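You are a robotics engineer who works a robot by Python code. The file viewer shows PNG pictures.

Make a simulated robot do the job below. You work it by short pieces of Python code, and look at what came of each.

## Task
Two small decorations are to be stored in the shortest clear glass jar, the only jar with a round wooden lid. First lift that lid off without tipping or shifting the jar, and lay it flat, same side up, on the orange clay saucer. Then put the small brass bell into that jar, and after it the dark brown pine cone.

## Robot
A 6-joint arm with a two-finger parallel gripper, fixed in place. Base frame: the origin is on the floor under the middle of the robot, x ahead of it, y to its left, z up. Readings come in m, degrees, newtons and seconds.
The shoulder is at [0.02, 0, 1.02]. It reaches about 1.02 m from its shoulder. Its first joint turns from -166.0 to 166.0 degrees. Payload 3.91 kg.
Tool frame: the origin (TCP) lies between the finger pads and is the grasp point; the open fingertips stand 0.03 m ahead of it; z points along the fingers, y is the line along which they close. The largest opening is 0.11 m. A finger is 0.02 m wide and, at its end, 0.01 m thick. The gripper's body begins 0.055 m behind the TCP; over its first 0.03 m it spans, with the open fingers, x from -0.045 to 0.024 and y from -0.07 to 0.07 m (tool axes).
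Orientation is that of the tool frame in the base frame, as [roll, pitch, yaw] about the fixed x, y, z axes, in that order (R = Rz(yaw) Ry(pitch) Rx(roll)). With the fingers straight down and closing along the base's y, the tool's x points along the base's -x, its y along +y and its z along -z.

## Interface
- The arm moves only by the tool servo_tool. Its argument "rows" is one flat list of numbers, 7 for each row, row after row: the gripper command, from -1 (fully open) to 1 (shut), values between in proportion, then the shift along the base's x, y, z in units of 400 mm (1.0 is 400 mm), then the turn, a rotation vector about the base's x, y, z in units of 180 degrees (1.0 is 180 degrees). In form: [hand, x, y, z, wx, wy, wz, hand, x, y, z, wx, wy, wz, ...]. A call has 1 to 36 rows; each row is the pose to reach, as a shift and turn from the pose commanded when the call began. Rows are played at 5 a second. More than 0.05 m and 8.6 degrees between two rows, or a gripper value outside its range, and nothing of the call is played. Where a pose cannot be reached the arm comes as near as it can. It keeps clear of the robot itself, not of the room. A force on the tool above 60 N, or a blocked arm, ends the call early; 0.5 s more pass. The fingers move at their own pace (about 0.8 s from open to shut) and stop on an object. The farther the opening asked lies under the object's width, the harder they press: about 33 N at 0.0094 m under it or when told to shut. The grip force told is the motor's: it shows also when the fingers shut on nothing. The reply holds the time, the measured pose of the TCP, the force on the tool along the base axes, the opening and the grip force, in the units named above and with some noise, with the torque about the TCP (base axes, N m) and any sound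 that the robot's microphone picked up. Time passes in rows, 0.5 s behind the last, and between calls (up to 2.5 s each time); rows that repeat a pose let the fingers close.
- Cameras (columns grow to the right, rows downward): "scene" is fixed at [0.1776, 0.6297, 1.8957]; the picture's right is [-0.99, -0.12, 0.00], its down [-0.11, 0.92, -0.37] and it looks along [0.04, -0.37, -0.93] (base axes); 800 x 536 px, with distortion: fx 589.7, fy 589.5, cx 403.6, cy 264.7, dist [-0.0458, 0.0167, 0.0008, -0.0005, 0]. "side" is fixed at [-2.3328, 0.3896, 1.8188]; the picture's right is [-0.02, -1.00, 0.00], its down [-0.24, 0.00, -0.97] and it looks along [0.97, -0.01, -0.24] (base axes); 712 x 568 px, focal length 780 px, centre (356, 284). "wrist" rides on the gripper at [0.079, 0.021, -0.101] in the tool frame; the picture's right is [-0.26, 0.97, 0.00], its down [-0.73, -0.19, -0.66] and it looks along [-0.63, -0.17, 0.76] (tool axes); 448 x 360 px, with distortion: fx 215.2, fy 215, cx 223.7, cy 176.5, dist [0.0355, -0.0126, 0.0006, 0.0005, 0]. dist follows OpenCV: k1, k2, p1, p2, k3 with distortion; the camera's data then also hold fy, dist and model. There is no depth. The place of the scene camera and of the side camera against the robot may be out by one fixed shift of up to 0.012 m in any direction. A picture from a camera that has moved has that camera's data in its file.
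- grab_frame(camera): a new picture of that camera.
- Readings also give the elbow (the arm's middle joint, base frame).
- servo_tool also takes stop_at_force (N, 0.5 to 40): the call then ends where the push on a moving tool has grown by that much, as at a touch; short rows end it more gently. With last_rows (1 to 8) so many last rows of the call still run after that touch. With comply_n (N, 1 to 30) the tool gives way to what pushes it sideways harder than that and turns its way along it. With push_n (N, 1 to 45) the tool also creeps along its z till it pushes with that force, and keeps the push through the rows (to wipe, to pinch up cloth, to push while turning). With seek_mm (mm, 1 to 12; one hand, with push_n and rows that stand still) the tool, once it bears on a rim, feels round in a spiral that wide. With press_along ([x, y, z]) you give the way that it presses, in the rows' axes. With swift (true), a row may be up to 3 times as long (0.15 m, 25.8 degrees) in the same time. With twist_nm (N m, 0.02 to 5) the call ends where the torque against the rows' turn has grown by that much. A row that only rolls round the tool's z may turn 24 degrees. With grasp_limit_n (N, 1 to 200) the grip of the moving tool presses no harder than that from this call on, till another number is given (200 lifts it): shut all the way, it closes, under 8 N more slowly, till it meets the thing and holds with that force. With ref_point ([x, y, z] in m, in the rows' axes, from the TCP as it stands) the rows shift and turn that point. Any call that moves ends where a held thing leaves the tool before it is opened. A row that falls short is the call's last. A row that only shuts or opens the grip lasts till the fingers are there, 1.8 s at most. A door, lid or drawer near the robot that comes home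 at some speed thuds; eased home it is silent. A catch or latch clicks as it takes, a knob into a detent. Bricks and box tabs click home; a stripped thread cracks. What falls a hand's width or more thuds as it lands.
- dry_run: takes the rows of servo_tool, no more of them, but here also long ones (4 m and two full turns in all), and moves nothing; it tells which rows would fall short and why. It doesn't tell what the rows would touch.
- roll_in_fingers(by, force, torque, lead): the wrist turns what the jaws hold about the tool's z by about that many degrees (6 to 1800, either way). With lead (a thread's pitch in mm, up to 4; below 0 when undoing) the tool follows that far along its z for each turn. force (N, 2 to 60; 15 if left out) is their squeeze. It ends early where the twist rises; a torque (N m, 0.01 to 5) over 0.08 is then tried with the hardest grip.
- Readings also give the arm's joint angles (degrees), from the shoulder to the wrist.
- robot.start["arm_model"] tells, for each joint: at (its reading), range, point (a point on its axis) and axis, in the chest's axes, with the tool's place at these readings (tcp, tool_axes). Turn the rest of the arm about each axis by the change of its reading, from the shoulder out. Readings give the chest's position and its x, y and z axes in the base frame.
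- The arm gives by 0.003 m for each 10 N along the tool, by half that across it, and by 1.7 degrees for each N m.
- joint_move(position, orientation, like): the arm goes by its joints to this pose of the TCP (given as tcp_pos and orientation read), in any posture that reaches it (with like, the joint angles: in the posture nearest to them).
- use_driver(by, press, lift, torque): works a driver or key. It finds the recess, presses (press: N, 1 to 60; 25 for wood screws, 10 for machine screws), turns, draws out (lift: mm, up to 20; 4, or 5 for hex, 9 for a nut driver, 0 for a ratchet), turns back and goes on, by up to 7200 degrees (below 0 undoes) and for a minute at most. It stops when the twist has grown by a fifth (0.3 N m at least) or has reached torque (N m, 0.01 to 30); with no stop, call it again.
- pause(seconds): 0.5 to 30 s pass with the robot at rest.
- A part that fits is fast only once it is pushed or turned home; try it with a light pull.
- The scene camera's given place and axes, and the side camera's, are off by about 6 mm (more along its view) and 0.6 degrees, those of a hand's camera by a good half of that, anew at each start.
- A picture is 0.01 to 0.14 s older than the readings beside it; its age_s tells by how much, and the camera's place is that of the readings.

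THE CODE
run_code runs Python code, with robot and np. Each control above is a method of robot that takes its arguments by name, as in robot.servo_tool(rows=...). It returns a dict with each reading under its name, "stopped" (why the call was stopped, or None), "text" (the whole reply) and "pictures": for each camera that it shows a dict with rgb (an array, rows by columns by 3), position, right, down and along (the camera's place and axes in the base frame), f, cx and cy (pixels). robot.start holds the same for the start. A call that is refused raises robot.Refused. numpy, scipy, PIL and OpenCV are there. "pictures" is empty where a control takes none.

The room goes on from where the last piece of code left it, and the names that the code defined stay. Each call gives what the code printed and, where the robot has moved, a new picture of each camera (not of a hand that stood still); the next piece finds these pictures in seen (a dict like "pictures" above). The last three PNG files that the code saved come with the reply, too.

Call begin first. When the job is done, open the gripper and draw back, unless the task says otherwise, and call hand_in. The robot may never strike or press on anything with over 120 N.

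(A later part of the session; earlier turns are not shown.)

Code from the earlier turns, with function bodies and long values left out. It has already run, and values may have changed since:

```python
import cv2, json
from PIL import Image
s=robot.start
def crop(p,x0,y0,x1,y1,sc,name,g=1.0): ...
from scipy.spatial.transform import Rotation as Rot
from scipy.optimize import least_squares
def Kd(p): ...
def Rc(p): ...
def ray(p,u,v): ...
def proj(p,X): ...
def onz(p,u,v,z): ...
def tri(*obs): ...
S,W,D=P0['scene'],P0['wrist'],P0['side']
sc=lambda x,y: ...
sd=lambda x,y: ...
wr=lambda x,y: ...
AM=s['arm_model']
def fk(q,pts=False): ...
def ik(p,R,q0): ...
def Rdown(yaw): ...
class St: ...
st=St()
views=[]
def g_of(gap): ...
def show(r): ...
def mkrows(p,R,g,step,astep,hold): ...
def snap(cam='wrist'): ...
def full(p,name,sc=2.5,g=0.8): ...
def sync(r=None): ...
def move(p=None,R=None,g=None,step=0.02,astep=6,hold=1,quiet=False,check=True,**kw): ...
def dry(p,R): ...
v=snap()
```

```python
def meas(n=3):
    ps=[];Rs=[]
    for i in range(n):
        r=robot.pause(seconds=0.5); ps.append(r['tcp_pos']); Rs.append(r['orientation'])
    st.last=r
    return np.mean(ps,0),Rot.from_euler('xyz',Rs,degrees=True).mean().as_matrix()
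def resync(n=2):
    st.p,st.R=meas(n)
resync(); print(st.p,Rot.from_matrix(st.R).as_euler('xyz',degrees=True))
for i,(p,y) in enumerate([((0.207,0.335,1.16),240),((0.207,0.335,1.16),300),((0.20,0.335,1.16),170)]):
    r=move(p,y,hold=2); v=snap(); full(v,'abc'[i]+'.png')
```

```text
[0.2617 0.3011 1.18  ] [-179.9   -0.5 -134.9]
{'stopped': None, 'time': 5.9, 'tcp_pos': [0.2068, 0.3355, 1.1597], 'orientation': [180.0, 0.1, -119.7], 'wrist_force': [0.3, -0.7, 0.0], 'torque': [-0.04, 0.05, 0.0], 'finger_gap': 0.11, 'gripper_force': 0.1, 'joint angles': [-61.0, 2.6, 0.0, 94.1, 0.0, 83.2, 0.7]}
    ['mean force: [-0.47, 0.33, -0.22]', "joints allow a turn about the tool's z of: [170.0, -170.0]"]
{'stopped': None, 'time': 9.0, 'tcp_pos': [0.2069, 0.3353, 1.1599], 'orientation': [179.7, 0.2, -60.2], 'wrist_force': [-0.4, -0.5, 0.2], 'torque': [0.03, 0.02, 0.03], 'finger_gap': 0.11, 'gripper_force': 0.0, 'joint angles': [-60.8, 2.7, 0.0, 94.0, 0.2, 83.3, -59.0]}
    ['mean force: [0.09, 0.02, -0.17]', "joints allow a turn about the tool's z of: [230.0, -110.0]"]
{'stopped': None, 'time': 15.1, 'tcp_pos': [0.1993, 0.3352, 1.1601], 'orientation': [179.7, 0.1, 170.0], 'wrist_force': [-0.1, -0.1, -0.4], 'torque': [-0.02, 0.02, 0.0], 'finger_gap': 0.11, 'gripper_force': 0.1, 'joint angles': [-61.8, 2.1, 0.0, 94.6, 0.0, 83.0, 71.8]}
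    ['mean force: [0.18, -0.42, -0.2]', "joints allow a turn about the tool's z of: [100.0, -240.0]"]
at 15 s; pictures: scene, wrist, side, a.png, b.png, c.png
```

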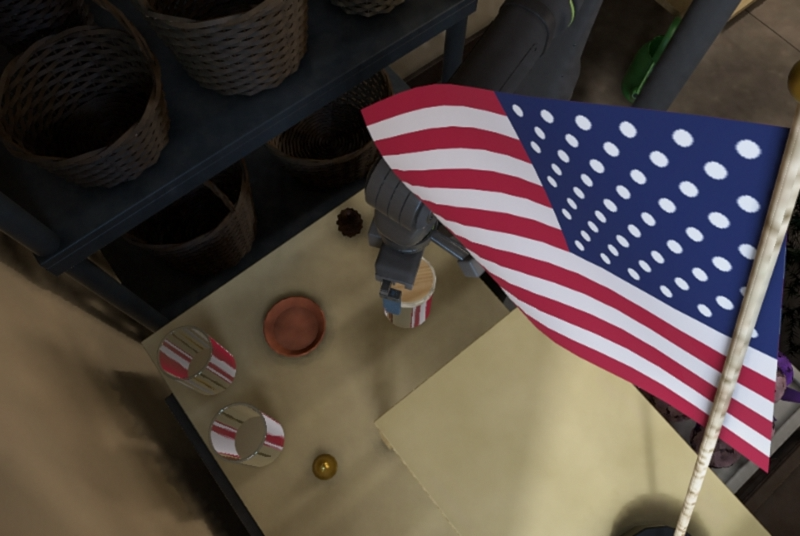

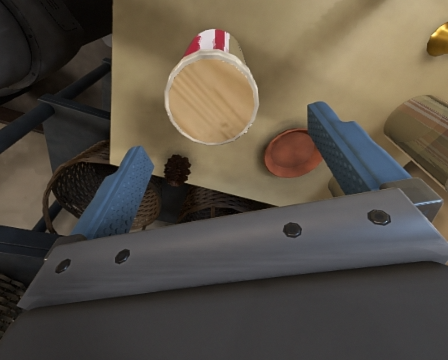

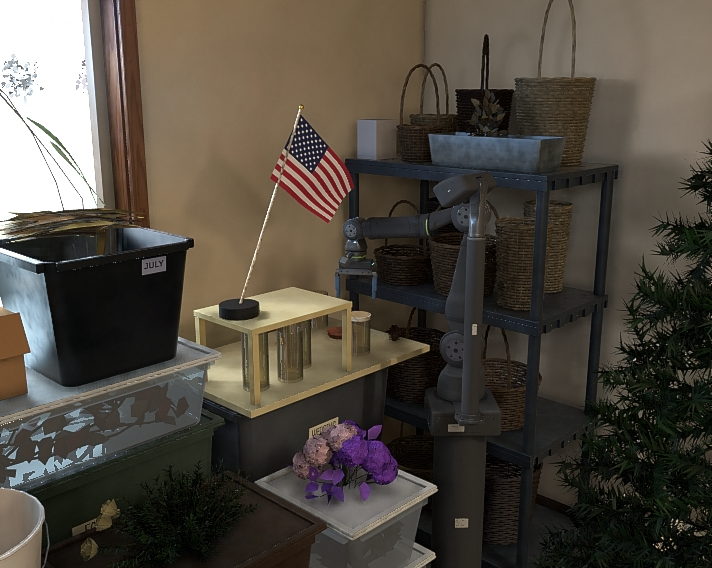

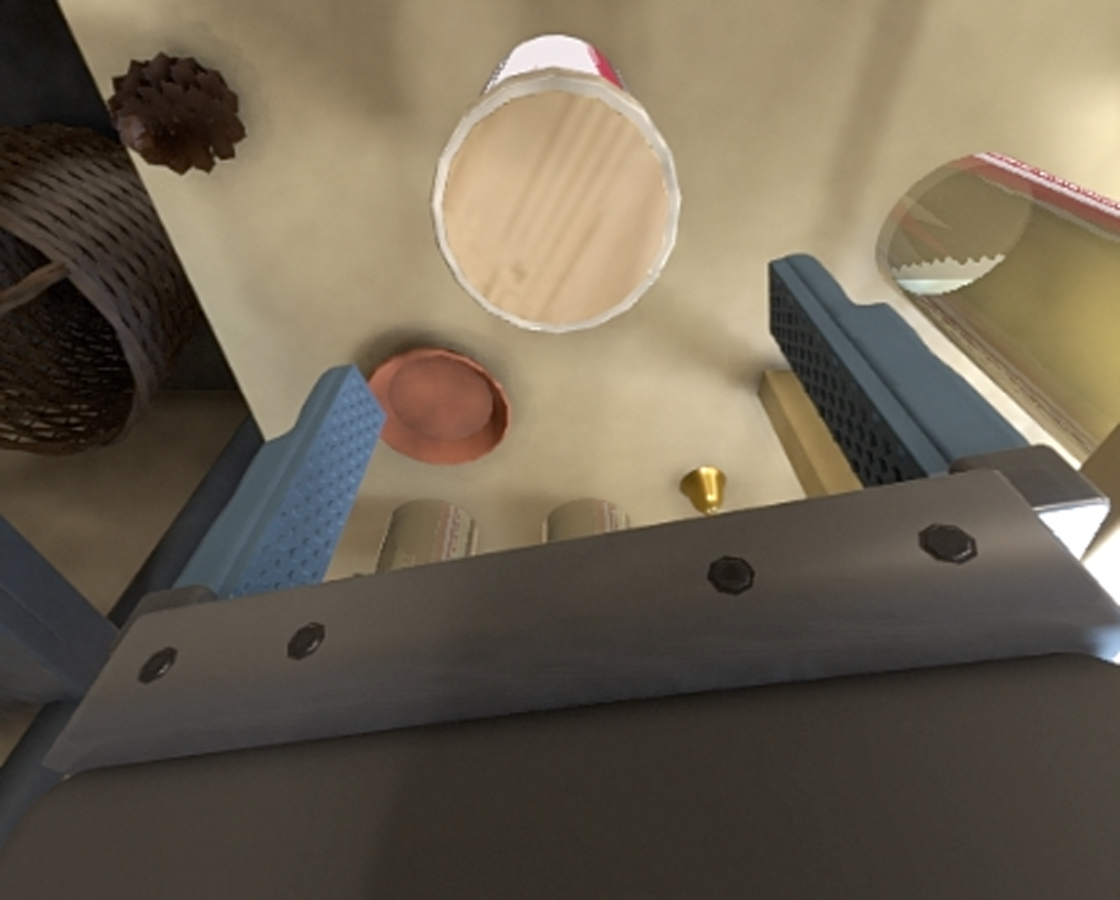

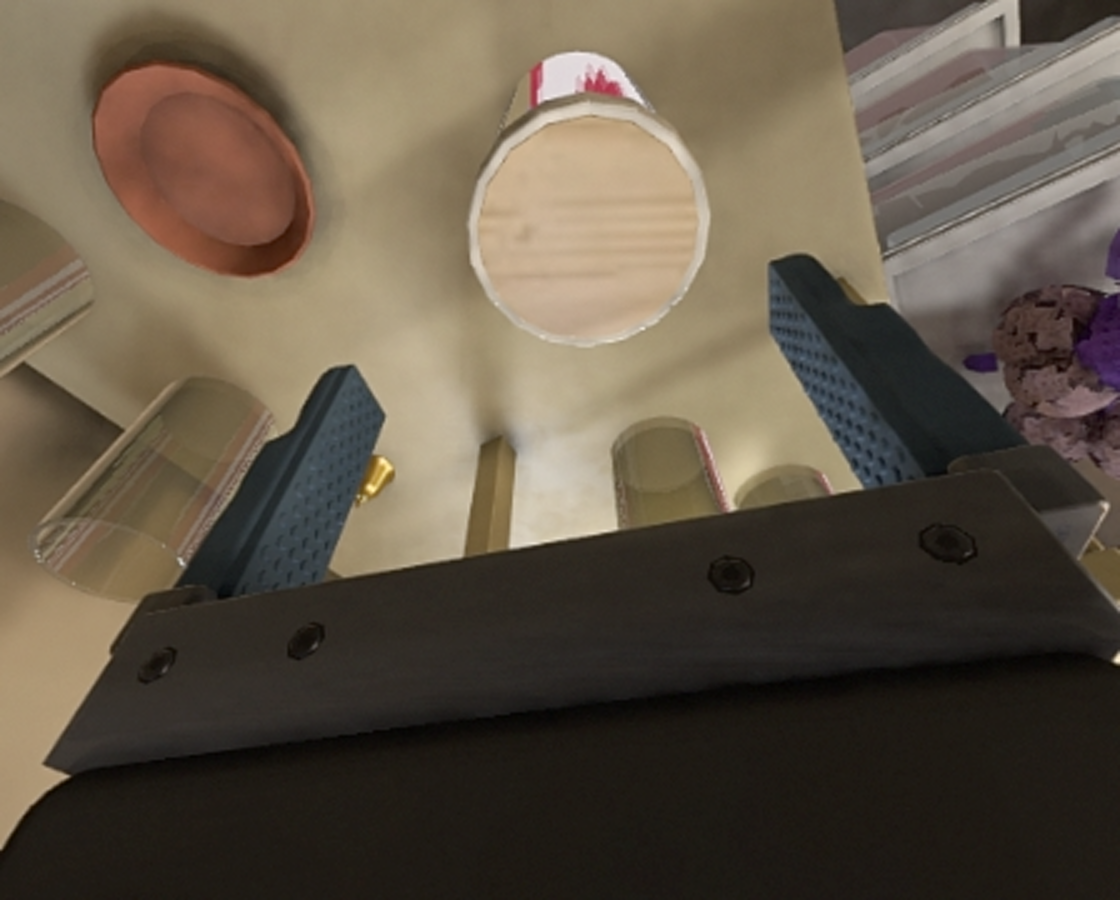

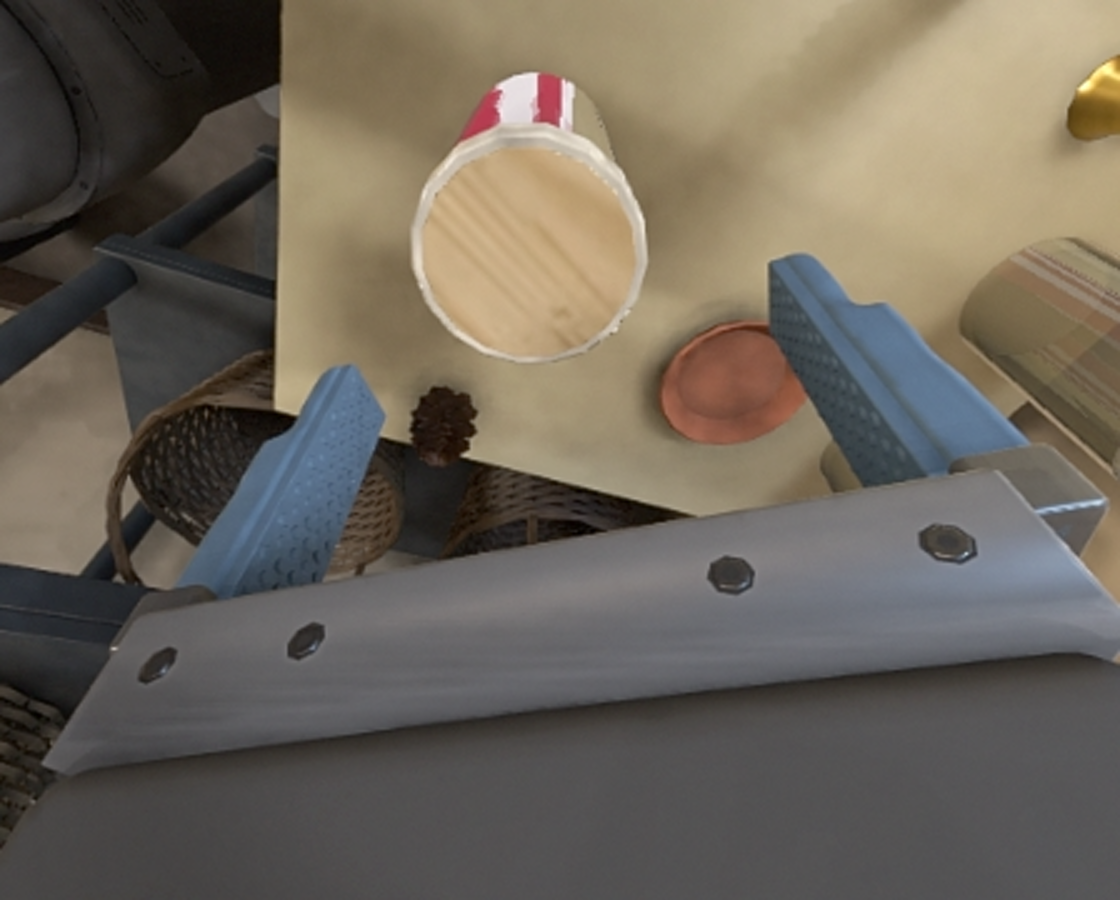

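```python
from scipy.ndimage import map_coordinates, gaussian_filter
W=dict(W); W['tcp']=np.array(s['tcp_pos']); W['ori']=s['orientation']
V=[W]+views
def circ(c,r,n=72): 
    a=np.linspace(0,2*np.pi,n,endpoint=False); return np.c_[c[0]+r*np.cos(a),c[1]+r*np.sin(a),np.full(n,c[2])]
gm=np.zeros((360,448),np.uint8)
cv2.fillPoly(gm,[(np.array([(0,900),(0,800),(100,640),(170,570),(260,430),(325,355),(362,355),(395,415),(345,565),(850,482),(760,335),(760,255),(815,245),(895,298),(1120,470),(1120,900)])/2.5).astype(np.int32)],1)
def blob(p,feat,th,seed):
    f=cv2.resize(feat.astype(np.float32),None,fx=4,fy=4,interpolation=cv2.INTER_CUBIC)
    m=(f>th).astype(np.uint8); m=cv2.morphologyEx(m,cv2.MORPH_OPEN,np.ones((5,5)))
    cs,_=cv2.findContours(m,cv2.RETR_EXTERNAL,cv2.CHAIN_APPROX_NONE)
    cs=[c for c in cs if cv2.pointPolygonTest(c,(float(seed[0]*4),float(seed[1]*4)),False)>0]
    if not cs: return np.zeros((0,2))
    c=(cs[0][:,0]+.5)/4-.5
    c=c[::max(1,len(c)//60)]
    ok=(c[:,0]>2)&(c[:,1]>2)&(c[:,0]<445)&(gm[np.clip(c[:,1].astype(int),0,359),np.clip(c[:,0].astype(int),0,447)]==0)
    return c[ok]
sau={};lid={}
tiles=[]
for i,p in enumerate(V):
    im=p['rgb'].astype(float)
    f=(im[...,0]-im[...,1])/(im[...,0]+im[...,1]+10)
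    sd_=proj(p,[0.372,0.39,0.97])[0]
    sau[i]=blob(p,f,0.13,sd_)
    t=cv2.resize(p['rgb'],None,fx=2,fy=2,interpolation=cv2.INTER_CUBIC)[:450].copy()
    if i>0:
        f2=(im[...,0]-im[...,2])/(im[...,0]+im[...,2]+10)
        c=proj(p,[0.203,0.335,1.085])[0]
        c[1]=max(c[1],8)
        print(i,f2[int(c[1]),int(c[0])])
        lid[i]=blob(p,f2,0.72*np.median(f2[max(0,int(c[1])-8):int(c[1])+8,int(c[0])-15:int(c[0])+15]),c)
        for u in lid[i]: cv2.circle(t,tuple(((u+.5)*2-.5).round().astype(int).tolist()),1,(0,0,255),-1)
    for u in sau[i]: cv2.circle(t,tuple(((u+.5)*2-.5).round().astype(int).tolist()),1,(0,255,0),-1)
    tiles.append(t)
Image.fromarray(np.vstack([np.hstack(tiles[i:i+2]) for i in (0,2,4)])).save('a.png')
```

```text
1 0.18769230769230769
2 0.19741100323624594
3 0.25165562913907286
4 0.17159763313609466
5 0.24183006535947713
at 15 s; pictures: a.png
```

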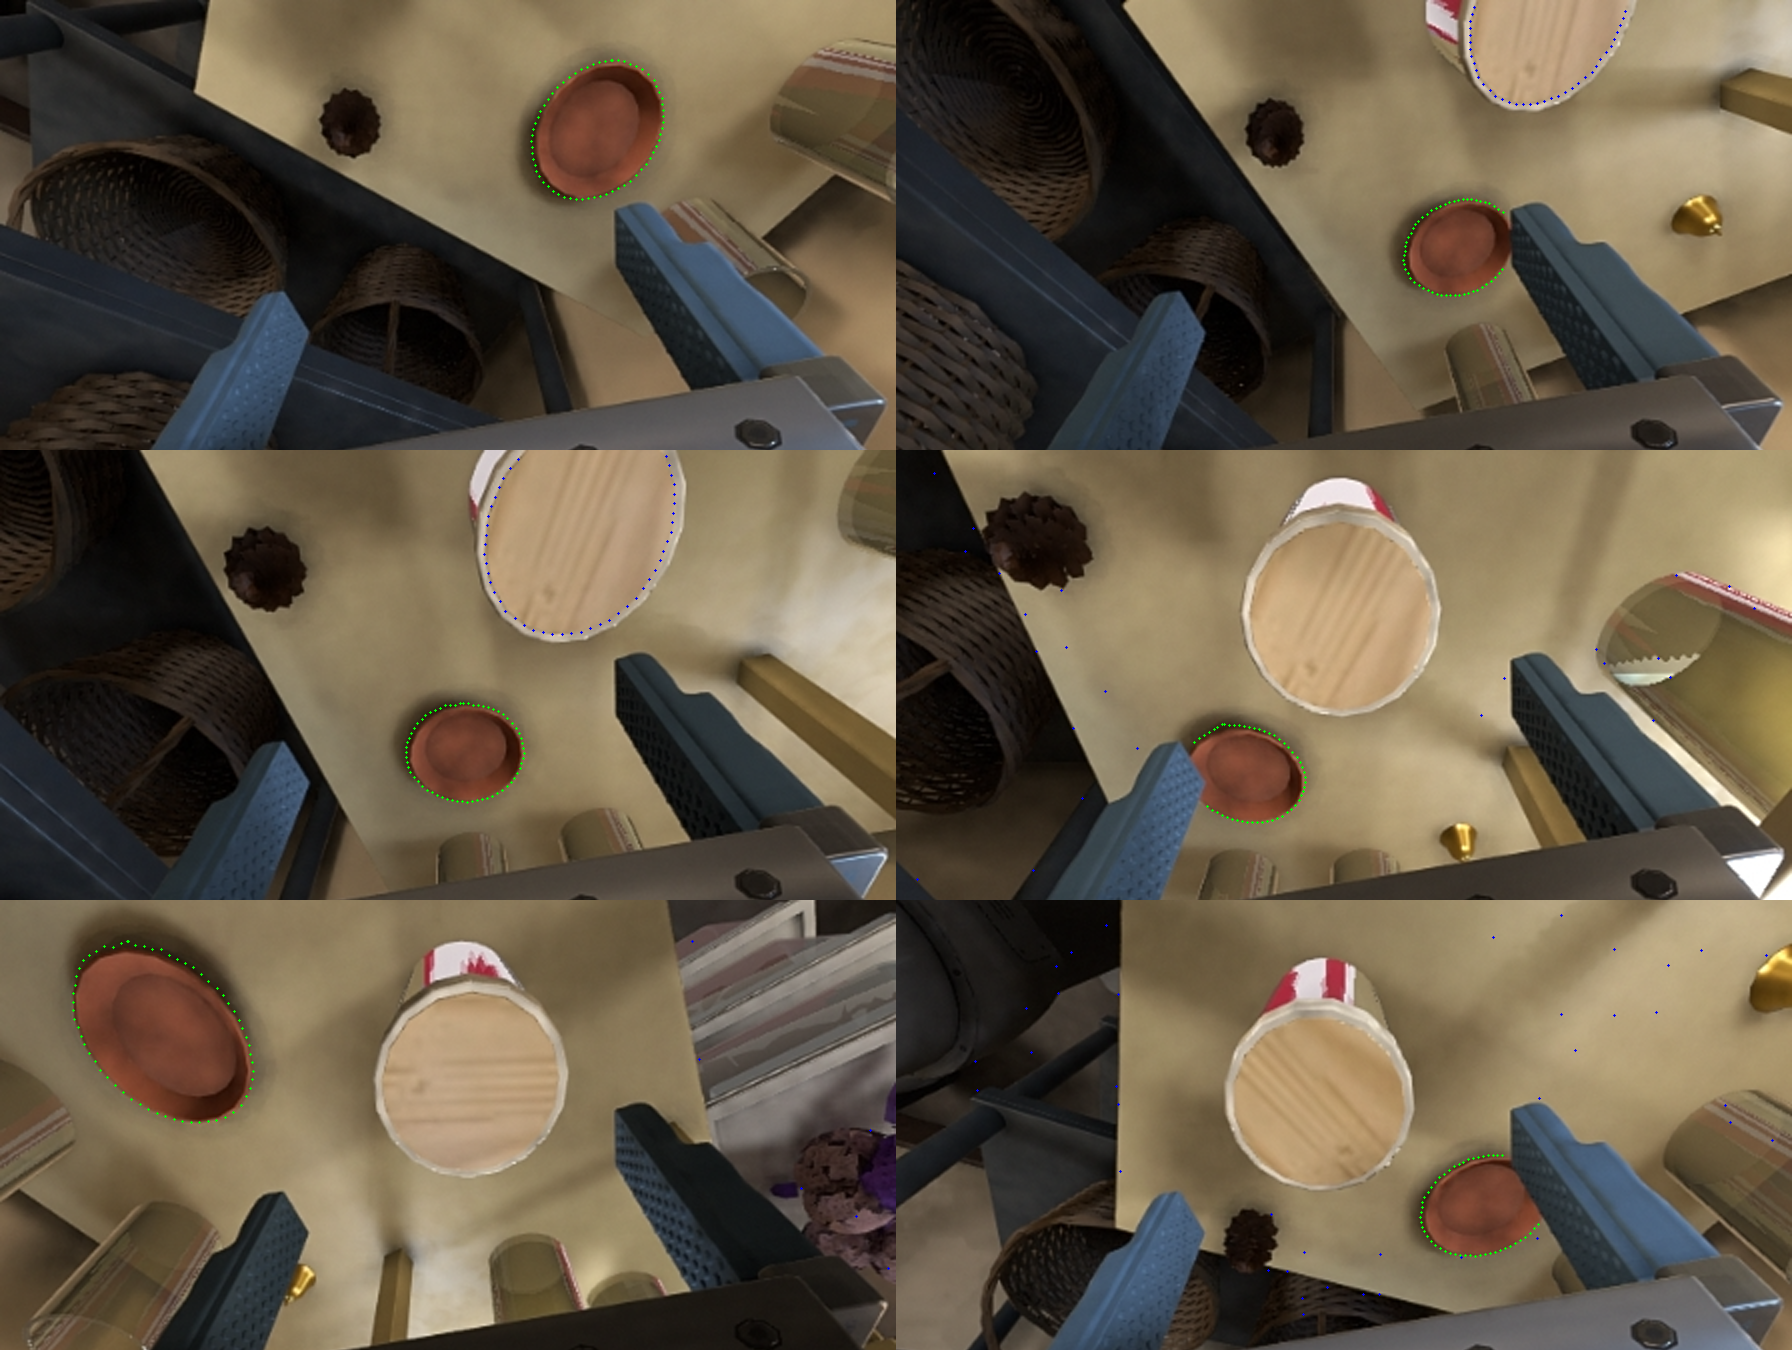

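```python
def radial(p,feat,c,r0,r1,th):
    out=[]
    for a in np.linspace(0,2*np.pi,60,endpoint=False):
        rs=np.linspace(r0,r1,120)
        uv=proj(p,np.c_[c[0]+rs*np.cos(a),c[1]+rs*np.sin(a),np.full(120,c[2])])
        if (uv[:,1]<1).any(): continue
        f=map_coordinates(feat,[uv[:,1],uv[:,0]],order=1)
        k=np.where(f<th*np.median(f[:25]))[0]
        if len(k): out.append(uv[k[0]])
    return np.array(out)
for i in range(1,6):
    p=V[i];im=p['rgb'].astype(float)
    f2=(im[...,0]-im[...,2])/(im[...,0]+im[...,2]+10)
    lid[i]=radial(p,f2,[0.203,0.335,1.085],0.02,0.05,0.72); print(i,len(lid[i]))
    
for i,p in enumerate(V):
    im=p['rgb'].astype(float)
    f=(im[...,0]-im[...,1])/(im[...,0]+im[...,1]+10)
    sau[i]=blob(p,f,0.17,proj(p,[0.372,0.39,0.97])[0])
def corr(p,h):
    Rt=Rot.from_euler('xyz',p['ori'],degrees=True).as_matrix()
    q=dict(p); q['position']=p['position']+Rt@h[:3]
    dR=Rot.from_rotvec(Rt@h[3:6]).as_matrix()
    for k in('right','down','along'): q[k]=dR@p[k]
    return q
def circres(p,uv,c,r):
    cu=proj(p,circ(c,r,240)); 
    d=uv[:,None]-cu[None]; j=np.argmin((d**2).sum(2),1)
    t=cu[(j+1)%240]-cu[j-1]; t/=np.linalg.norm(t,axis=1)[:,None]
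    e=uv-cu[j]; return e[:,0]*t[:,1]-e[:,1]*t[:,0]
k=lambda x,y:np.array([(x+.5)/2.5-.5,(y+.5)/2.5-.5])
PT={'knot':{1:k(793,83),2:k(686,180),3:k(519,272),4:k(524,233),5:k(559,314)},
    'tcorner':{0:k(244,116),1:k(286,3),5:k(274,409)},
    'belltop':{1:k(1030,291),4:k(361,501)},
    'leg':{1:k(1068,86),2:k(960,255),4:k(500,435)}}
names=list(PT)
x0=np.r_[np.zeros(6),0.203,0.335,1.085,0.036,0.372,0.39,0.97,0.048,np.concatenate([tri(*[(V[i],*uv) for i,uv in PT[n].items()])[0] for n in names]),np.zeros(6*len(V))]
def res(x):
    o=14+3*len(names)
    C=[corr(p,x[:6]+x[o+6*i:o+6*i+6]) for i,p in enumerate(V)]
    R=[x[:3]/0.002,x[3:6]/np.radians(0.3)]
    R.append((x[o:].reshape(-1,6)/np.array([0.0004]*3+[np.radians(0.1)]*3)).ravel())
    for i in lid: R.append(circres(C[i],lid[i],x[6:9],x[9])/1.5)
    for i in sau: R.append(circres(C[i],sau[i],x[10:13],x[13])/1.5)
    for j,n in enumerate(names):
        for i,uv in PT[n].items(): R.append((proj(C[i],x[14+3*j:17+3*j])[0]-uv)/0.7)
    return np.concatenate(R)
sol=least_squares(res,x0,loss='soft_l1',x_scale=0.001); x=sol.x
print('he',x[:3],np.degrees(x[3:6]));print('lid',x[6:10],'saucer',x[10:14]);print(dict(zip(names,x[14:14+3*len(names)].reshape(-1,3))));print(np.sqrt(np.mean(sol.fun**2)))
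HE=x[:6].copy(); LID=x[6:10].copy(); SAU=x[10:14].copy()
# fingertip check
p=corr(V[3],HE);Rt=Rot.from_euler('xyz',p['ori'],degrees=True).as_matrix()
for pp in (V[3],p):
  print((proj(pp,[p['tcp']+Rt@np.array(a) for a in [(0.01,0.055,0.03),(-0.01,0.055,0.03),(0.01,-0.055,0.03),(-0.01,-0.055,0.03)]])+.5)*2.5-.5)
crop(V[3],150,0,300,150,7,'a.png');crop(D,335,300,410,365,14,'b.png',0.8);crop(S,370,245,445,335,11,'c.png',0.8)
```

```text
1 30
2 42
3 44
4 43
5 56
he [-0.0031 -0.0006 -0.    ] [-0.2372 -0.3549 -0.2259]
lid [0.1982 0.3263 1.0739 0.038 ] saucer [0.3787 0.388  0.9559 0.0521]
{'knot': array([0.219 , 0.3282, 1.0737]), 'tcorner': array([0.2655, 0.0764, 0.9401]), 'belltop': array([0.3004, 0.631 , 0.9476]), 'leg': array([0.1678, 0.826 , 0.6034])}
0.425555557180889
[[758.2552 276.8898]
 [759.9695 343.8324]
 [364.8681 372.1859]
 [396.4857 424.2893]]
[[756.5108 262.1041]
 [757.9385 331.0903]
 [357.0418 360.0578]
 [389.6529 413.7357]]
at 15 s; pictures: a.png, b.png, c.png
```

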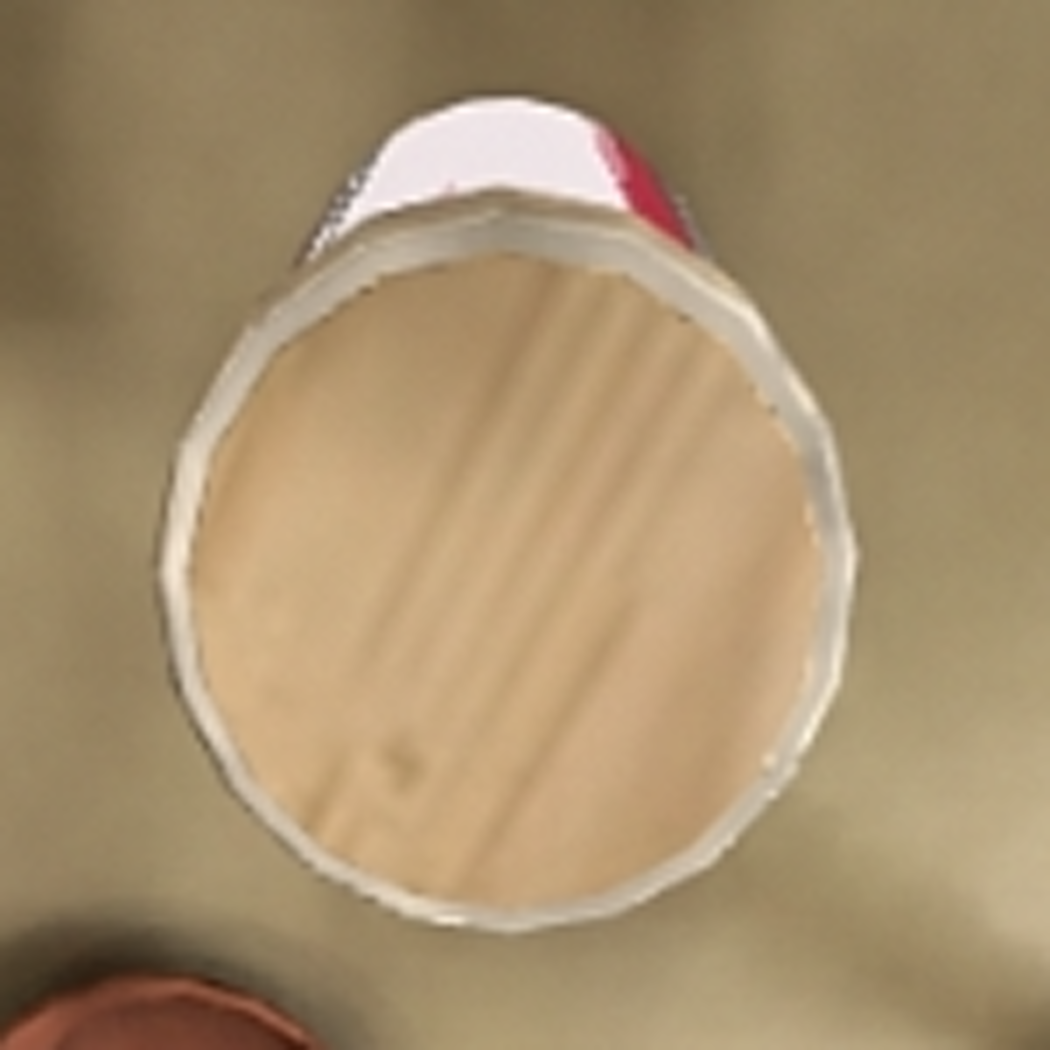

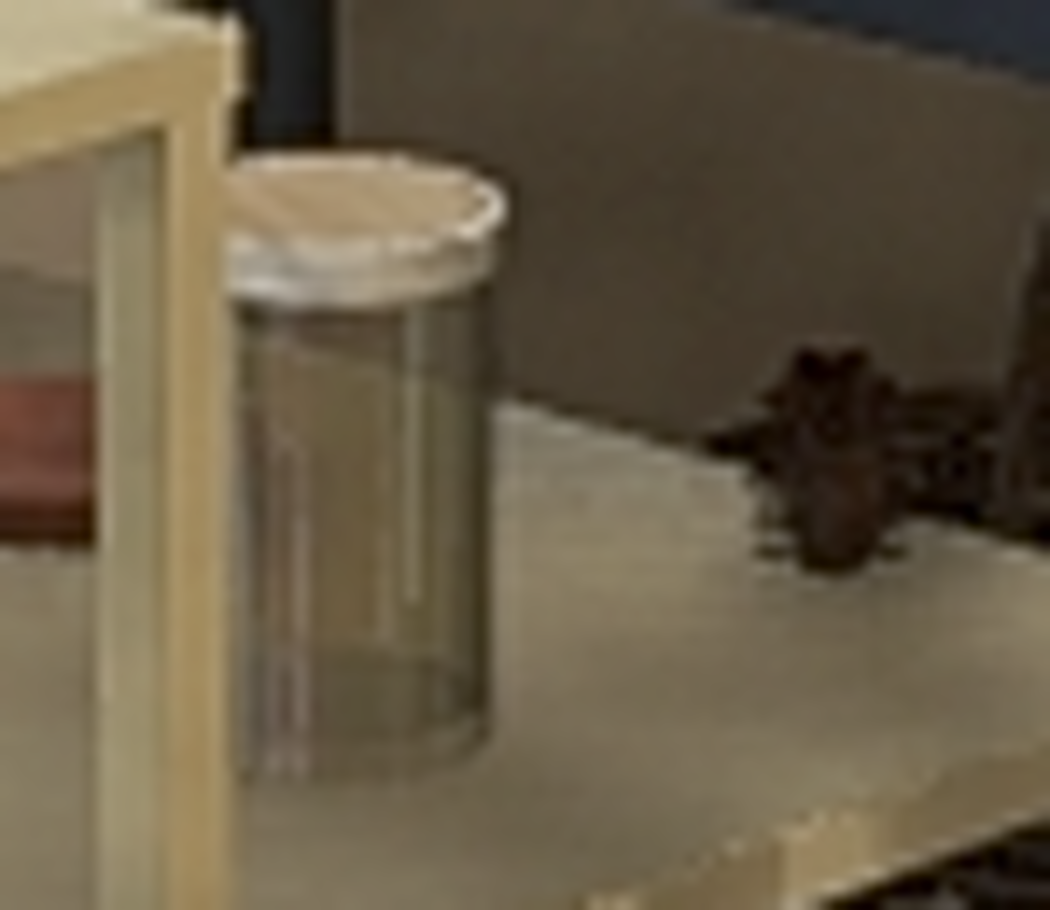

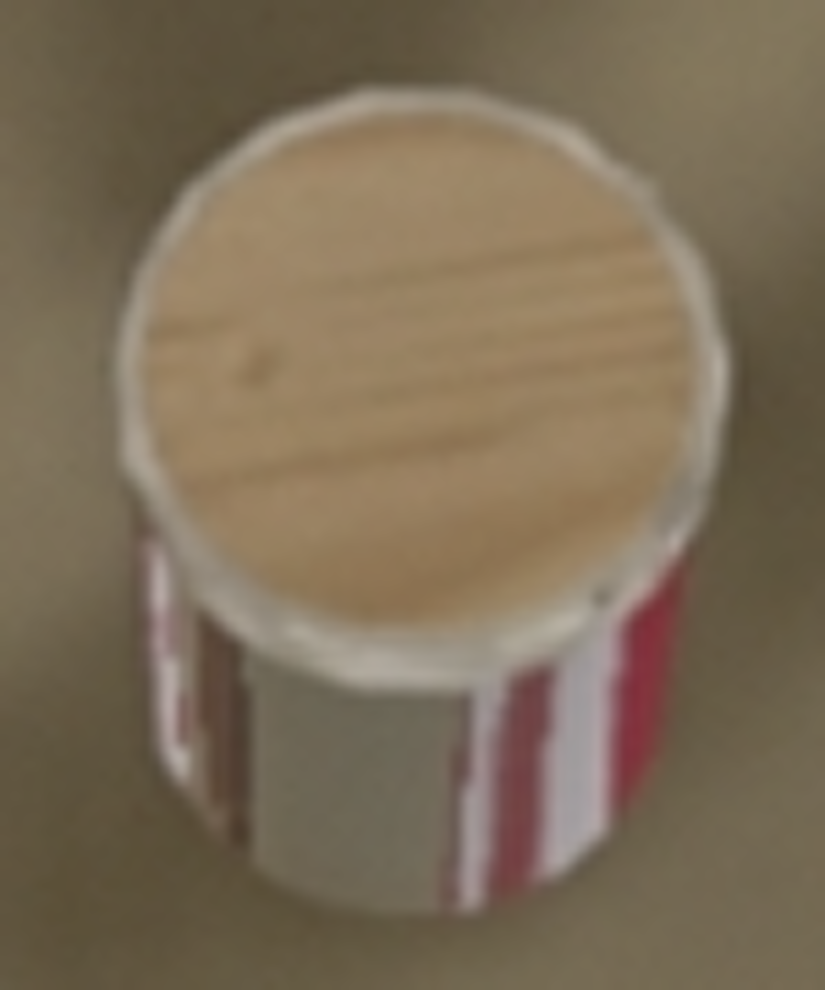

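```python
print(res(x)[-30:].round(1))
r=move((0.33,0.36,1.16),200)
r=move((0.379,0.388,1.05),200,hold=2); v=snap(); full(v,'a.png')
```

```text
[ 0.4  0.2  0.1 -0.1 -0.1  1.1 -0.3 -0.1 -0.9  0.   1.4  0.7  0.1 -0.6
  0.  -0.9 -0.5  0.5  0.2 -0.   0.1 -0.6 -0.7 -0.   0.1  2.5 -0.  -3.4
  0.3  0.4]
{'stopped': None, 'time': 17.2, 'tcp_pos': [0.3299, 0.3604, 1.159], 'orientation': [179.6, -0.1, -160.1], 'wrist_force': [-0.3, -0.9, -0.6], 'torque': [0.0, 0.02, -0.02], 'finger_gap': 0.11, 'gripper_force': 0.0, 'joint angles': [-49.2, 14.9, 0.0, 80.8, 0.4, 84.2, 29.3]}
    ["joints allow a turn about the tool's z of: [140.0, -200.0]"]
{'stopped': None, 'time': 19.4, 'tcp_pos': [0.3786, 0.3893, 1.0493], 'orientation': [179.6, 0.0, -160.2], 'wrist_force': [0.3, 0.8, 0.2], 'torque': [0.0, -0.02, -0.02], 'finger_gap': 0.11, 'gripper_force': 0.1, 'joint angles': [-47.1, 26.1, 0.0, 82.5, 0.3, 71.3, 27.1]}
    ['mean force: [-0.05, -0.08, 0.51]', "joints allow a turn about the tool's z of: [140.0, -200.0]"]
at 19 s; pictures: scene, wrist, side, a.png
```

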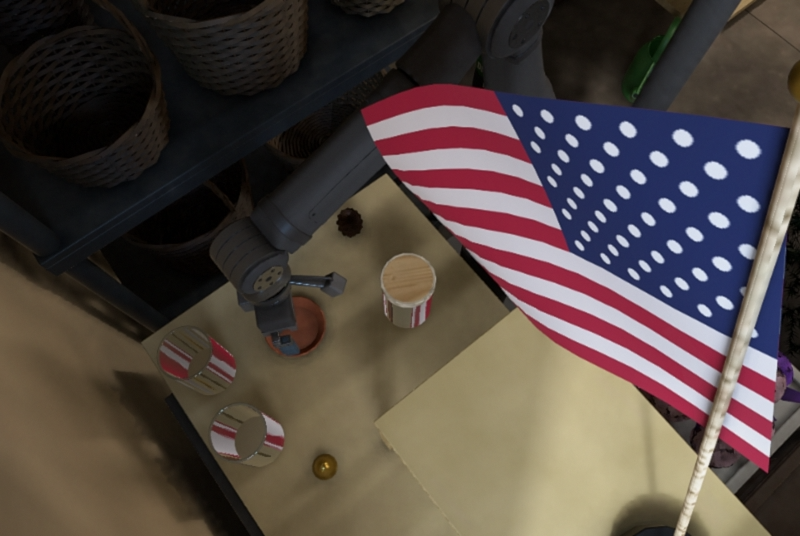

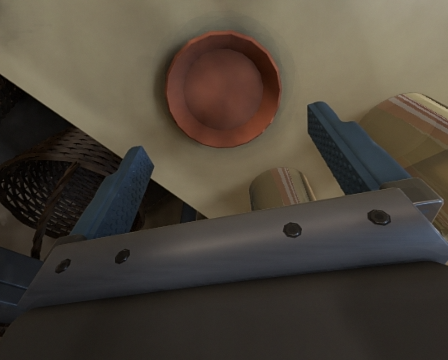

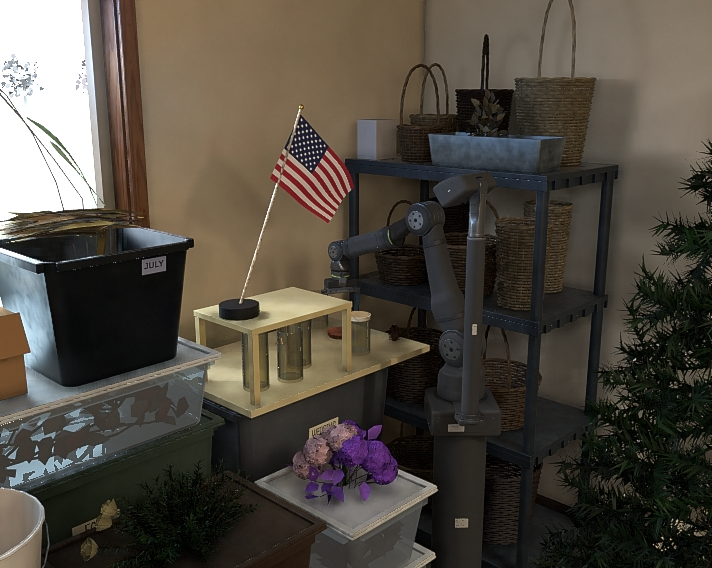

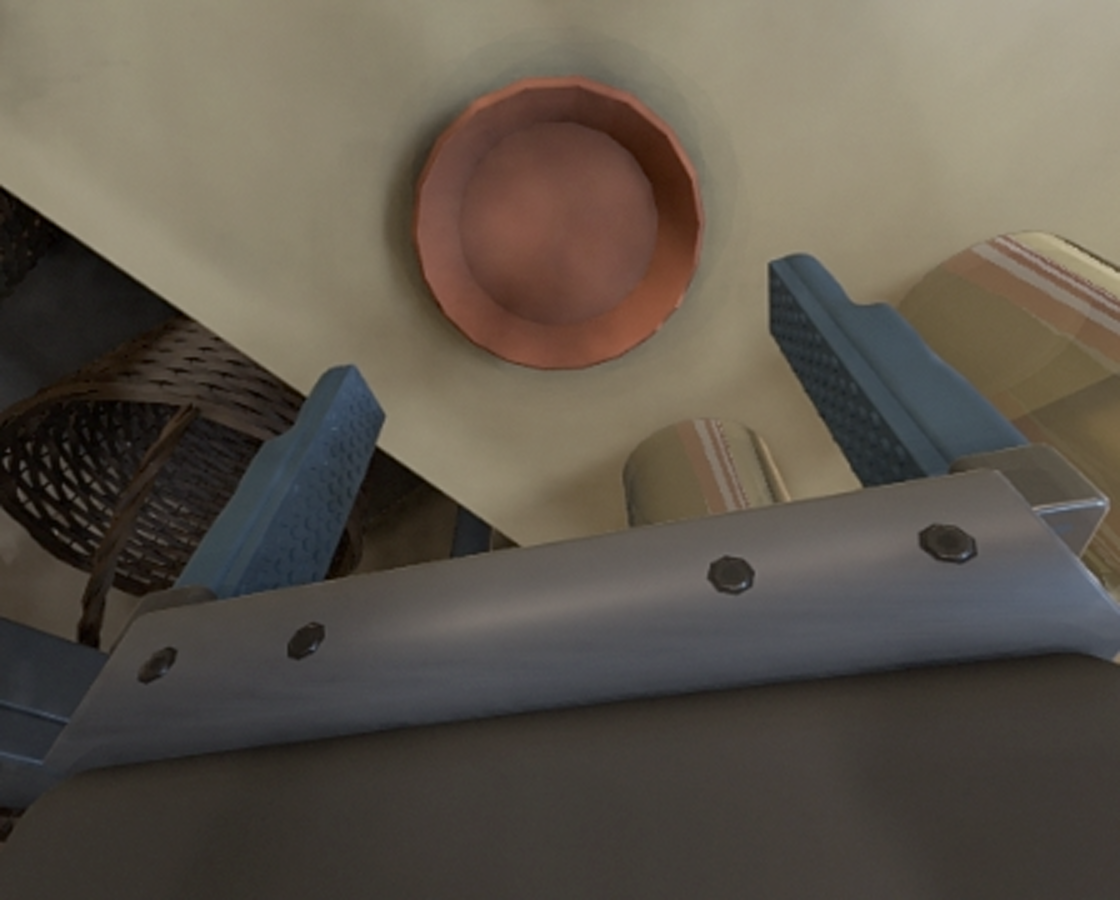

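```python
p=corr(v,HE); V.append(v)
im=v['rgb'].astype(float); f=(im[...,0]-im[...,1])/(im[...,0]+im[...,1]+10)
sau[6]=blob(v,f,0.15,proj(v,[0.378,0.388,0.956])[0])
so=least_squares(lambda a:circres(p,sau[6],[a[0],a[1],0.956],a[2]),[0.378,0.388,0.052]);print(so.x)
fl=np.array([k(*a) for a in [(558,122),(600,131),(635,158),(657,210),(650,262),(620,305),(565,325),(510,312),(470,268),(460,215),(478,163),(515,132)]])
s2=least_squares(lambda a:circres(p,fl,[so.x[0],so.x[1],a[0]],a[1]),[0.945,0.038]);print(s2.x,s2.fun.round(1))
print('scene lid',onz(S,*sc(835,353)[1:],1.074))
for nm,uv,z in [('jarA top',sc(165,578),1.10),('jarA bot',sc(245,635),0.94),('jarB top',sc(325,817),1.09),('jarB bot',sc(388,845),0.94),('saucer',sc(493,498),0.956),('bell',sc(584,921),0.94),('cone',sc(659,187),0.97),('tc',sc(770,40),0.94)]:
    print(nm,onz(*uv,z))
```

```text
[0.3783 0.3881 0.0525]
[0.9427 0.038 ] [ 0.  -0.4 -0.8 -0.8 -0.6 -1.1 -0.1  0.5  1.2  1.2  0.6  0.3]
scene lid [0.2082 0.3252 1.074 ]
jarA top [0.4998 0.4818 1.1   ]
jarA bot [0.5129 0.4774 0.94  ]
jarB top [0.4057 0.5763 1.09  ]
jarB bot [0.4123 0.5761 0.94  ]
saucer [0.3891 0.3888 0.956 ]
bell [0.3042 0.6006 0.94  ]
cone [0.3255 0.197  0.97  ]
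tc [0.2777 0.0747 0.94  ]
at 19 s; pictures: none, as the robot has not moved
```

```python
r=move((0.3783,0.388,0.99),200,g=0.95,hold=3)
r=move((0.3783,0.388,0.966),step=0.0015,stop_at_force=2.0)
r=robot.pause(seconds=0.5); show(r)
r=move((0.3783,0.388,1.05),200)
```

```text
{'stopped': None, 'time': 20.8, 'tcp_pos': [0.3777, 0.3875, 0.989], 'orientation': [179.8, -0.1, -160.2], 'wrist_force': [-0.3, -0.1, -0.8], 'torque': [-0.01, 0.0, 0.01], 'finger_gap': 0.0038, 'gripper_force': 0.1, 'joint angles': [-47.2, 29.8, 0.0, 86.7, 0.4, 63.5, 27.2]}
    ['mean force: [0.17, 0.17, -0.33]', "joints allow a turn about the tool's z of: [140.0, -200.0]"]
{'stopped': "stopped in row 19: the force on the tool changed by as much as was asked; the commanded pose now lies on the row's line, as far along as the tool got", 'time': 25.1, 'tcp_pos': [0.3779, 0.3881, 0.9675], 'orientation': [179.8, -0.1, -160.2], 'wrist_force': [-0.2, 0.4, 0.9], 'torque': [-0.01, -0.01, -0.02], 'finger_gap': 0.0038, 'gripper_force': 0.0, 'joint angles': [-47.2, 31.3, 0.0, 87.9, 0.3, 60.7, 27.2]}
    ["joints allow a turn about the tool's z of: [140.0, -200.0]", "stopped in row 19: the force on the tool changed by as much as was asked; the commanded pose now lies on the row's line, as far along as the tool got"]
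{'stopped': None, 'time': 25.6, 'tcp_pos': [0.3779, 0.3881, 0.9675], 'orientation': [179.8, -0.1, -160.2], 'wrist_force': [-0.3, -0.3, 0.7], 'torque': [0.0, 0.0, 0.03], 'finger_gap': 0.0038, 'gripper_force': 0.0, 'joint angles': [-47.2, 31.3, 0.0, 87.9, 0.4, 60.7, 27.2]}
    ['mean force: [0.0, 0.01, 0.51]']
{'stopped': None, 'time': 27.2, 'tcp_pos': [0.3776, 0.3869, 1.0496], 'orientation': [-180.0, -0.1, -159.7], 'wrist_force': [0.4, 0.8, 1.1], 'torque': [-0.02, -0.01, -0.01], 'finger_gap': 0.0038, 'gripper_force': 0.0, 'joint angles': [-47.3, 26.1, 0.0, 82.3, -0.1, 71.7, 27.0]}
    ["joints allow a turn about the tool's z of: [140.0, -200.0]"]
at 27 s; pictures: scene, wrist, side
```

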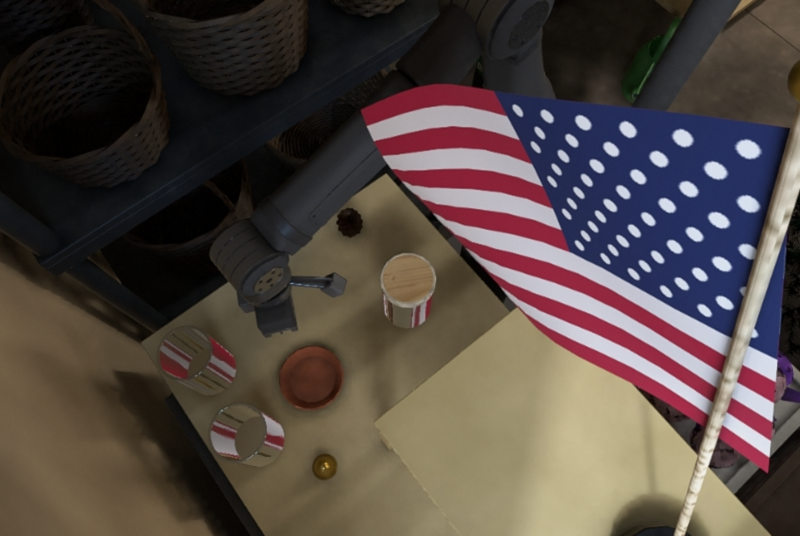

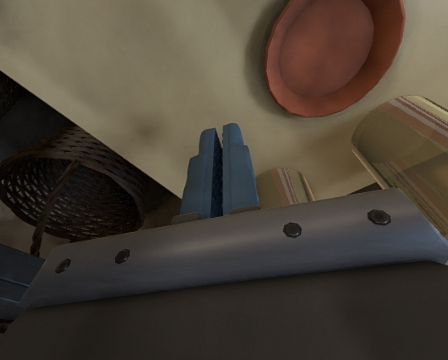

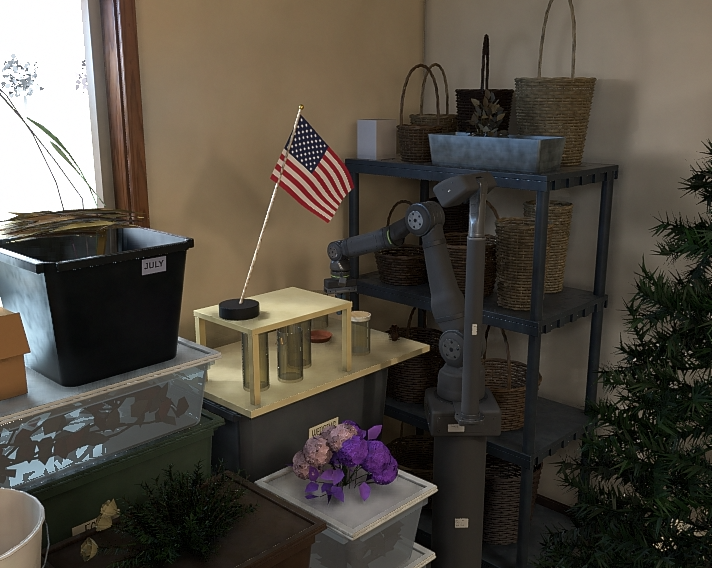

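```python
vA=snap(); sN=snap('scene')
print(onz(sN,311,377,0.956)-[0.0105,0,0])
r=move(g=-1,hold=6,quiet=True)
r=move((0.345,0.46,1.07),200,hold=2); vB=snap(); full(vB,'a.png')
def saublob(v,c):
    im=v['rgb'].astype(float); f=(im[...,0]-im[...,1])/(im[...,0]+im[...,1]+10)
    return blob(v,f,0.15,proj(v,c)[0])
obs=[(corr(q,HE),saublob(q,[0.345,0.47,0.956])) for q in (vA,vB)]
so=least_squares(lambda a:np.concatenate([circres(p,u,a[:3],a[3]) for p,u in obs]),[0.345,0.47,0.956,0.052]);print(so.x,so.fun.std())
a=cv2.resize(S['rgb'][280:420,245:365],None,fx=6,fy=6,interpolation=cv2.INTER_CUBIC);b=cv2.resize(sN['rgb'][280:420,245:365],None,fx=6,fy=6,interpolation=cv2.INTER_CUBIC)
Image.fromarray(np.hstack([a,b])).save('b.png')
```

```text
[0.3357 0.469  0.956 ]
{'stopped': None, 'time': 31.2, 'tcp_pos': [0.3447, 0.4604, 1.0708], 'orientation': [-179.8, 0.3, -159.6], 'wrist_force': [-0.9, 0.3, -0.8], 'torque': [-0.02, -0.01, 0.01], 'finger_gap': 0.11, 'gripper_force': 0.0, 'joint angles': [-54.9, 29.6, 0.0, 74.1, -0.4, 76.1, 34.7]}
    ['mean force: [-0.29, 0.5, 0.2]', "joints allow a turn about the tool's z of: [130.0, -200.0]"]
[0.3358 0.4684 0.9581 0.0515] 0.5109659835365353
at 31 s; pictures: scene, wrist, side, a.png, b.png
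```

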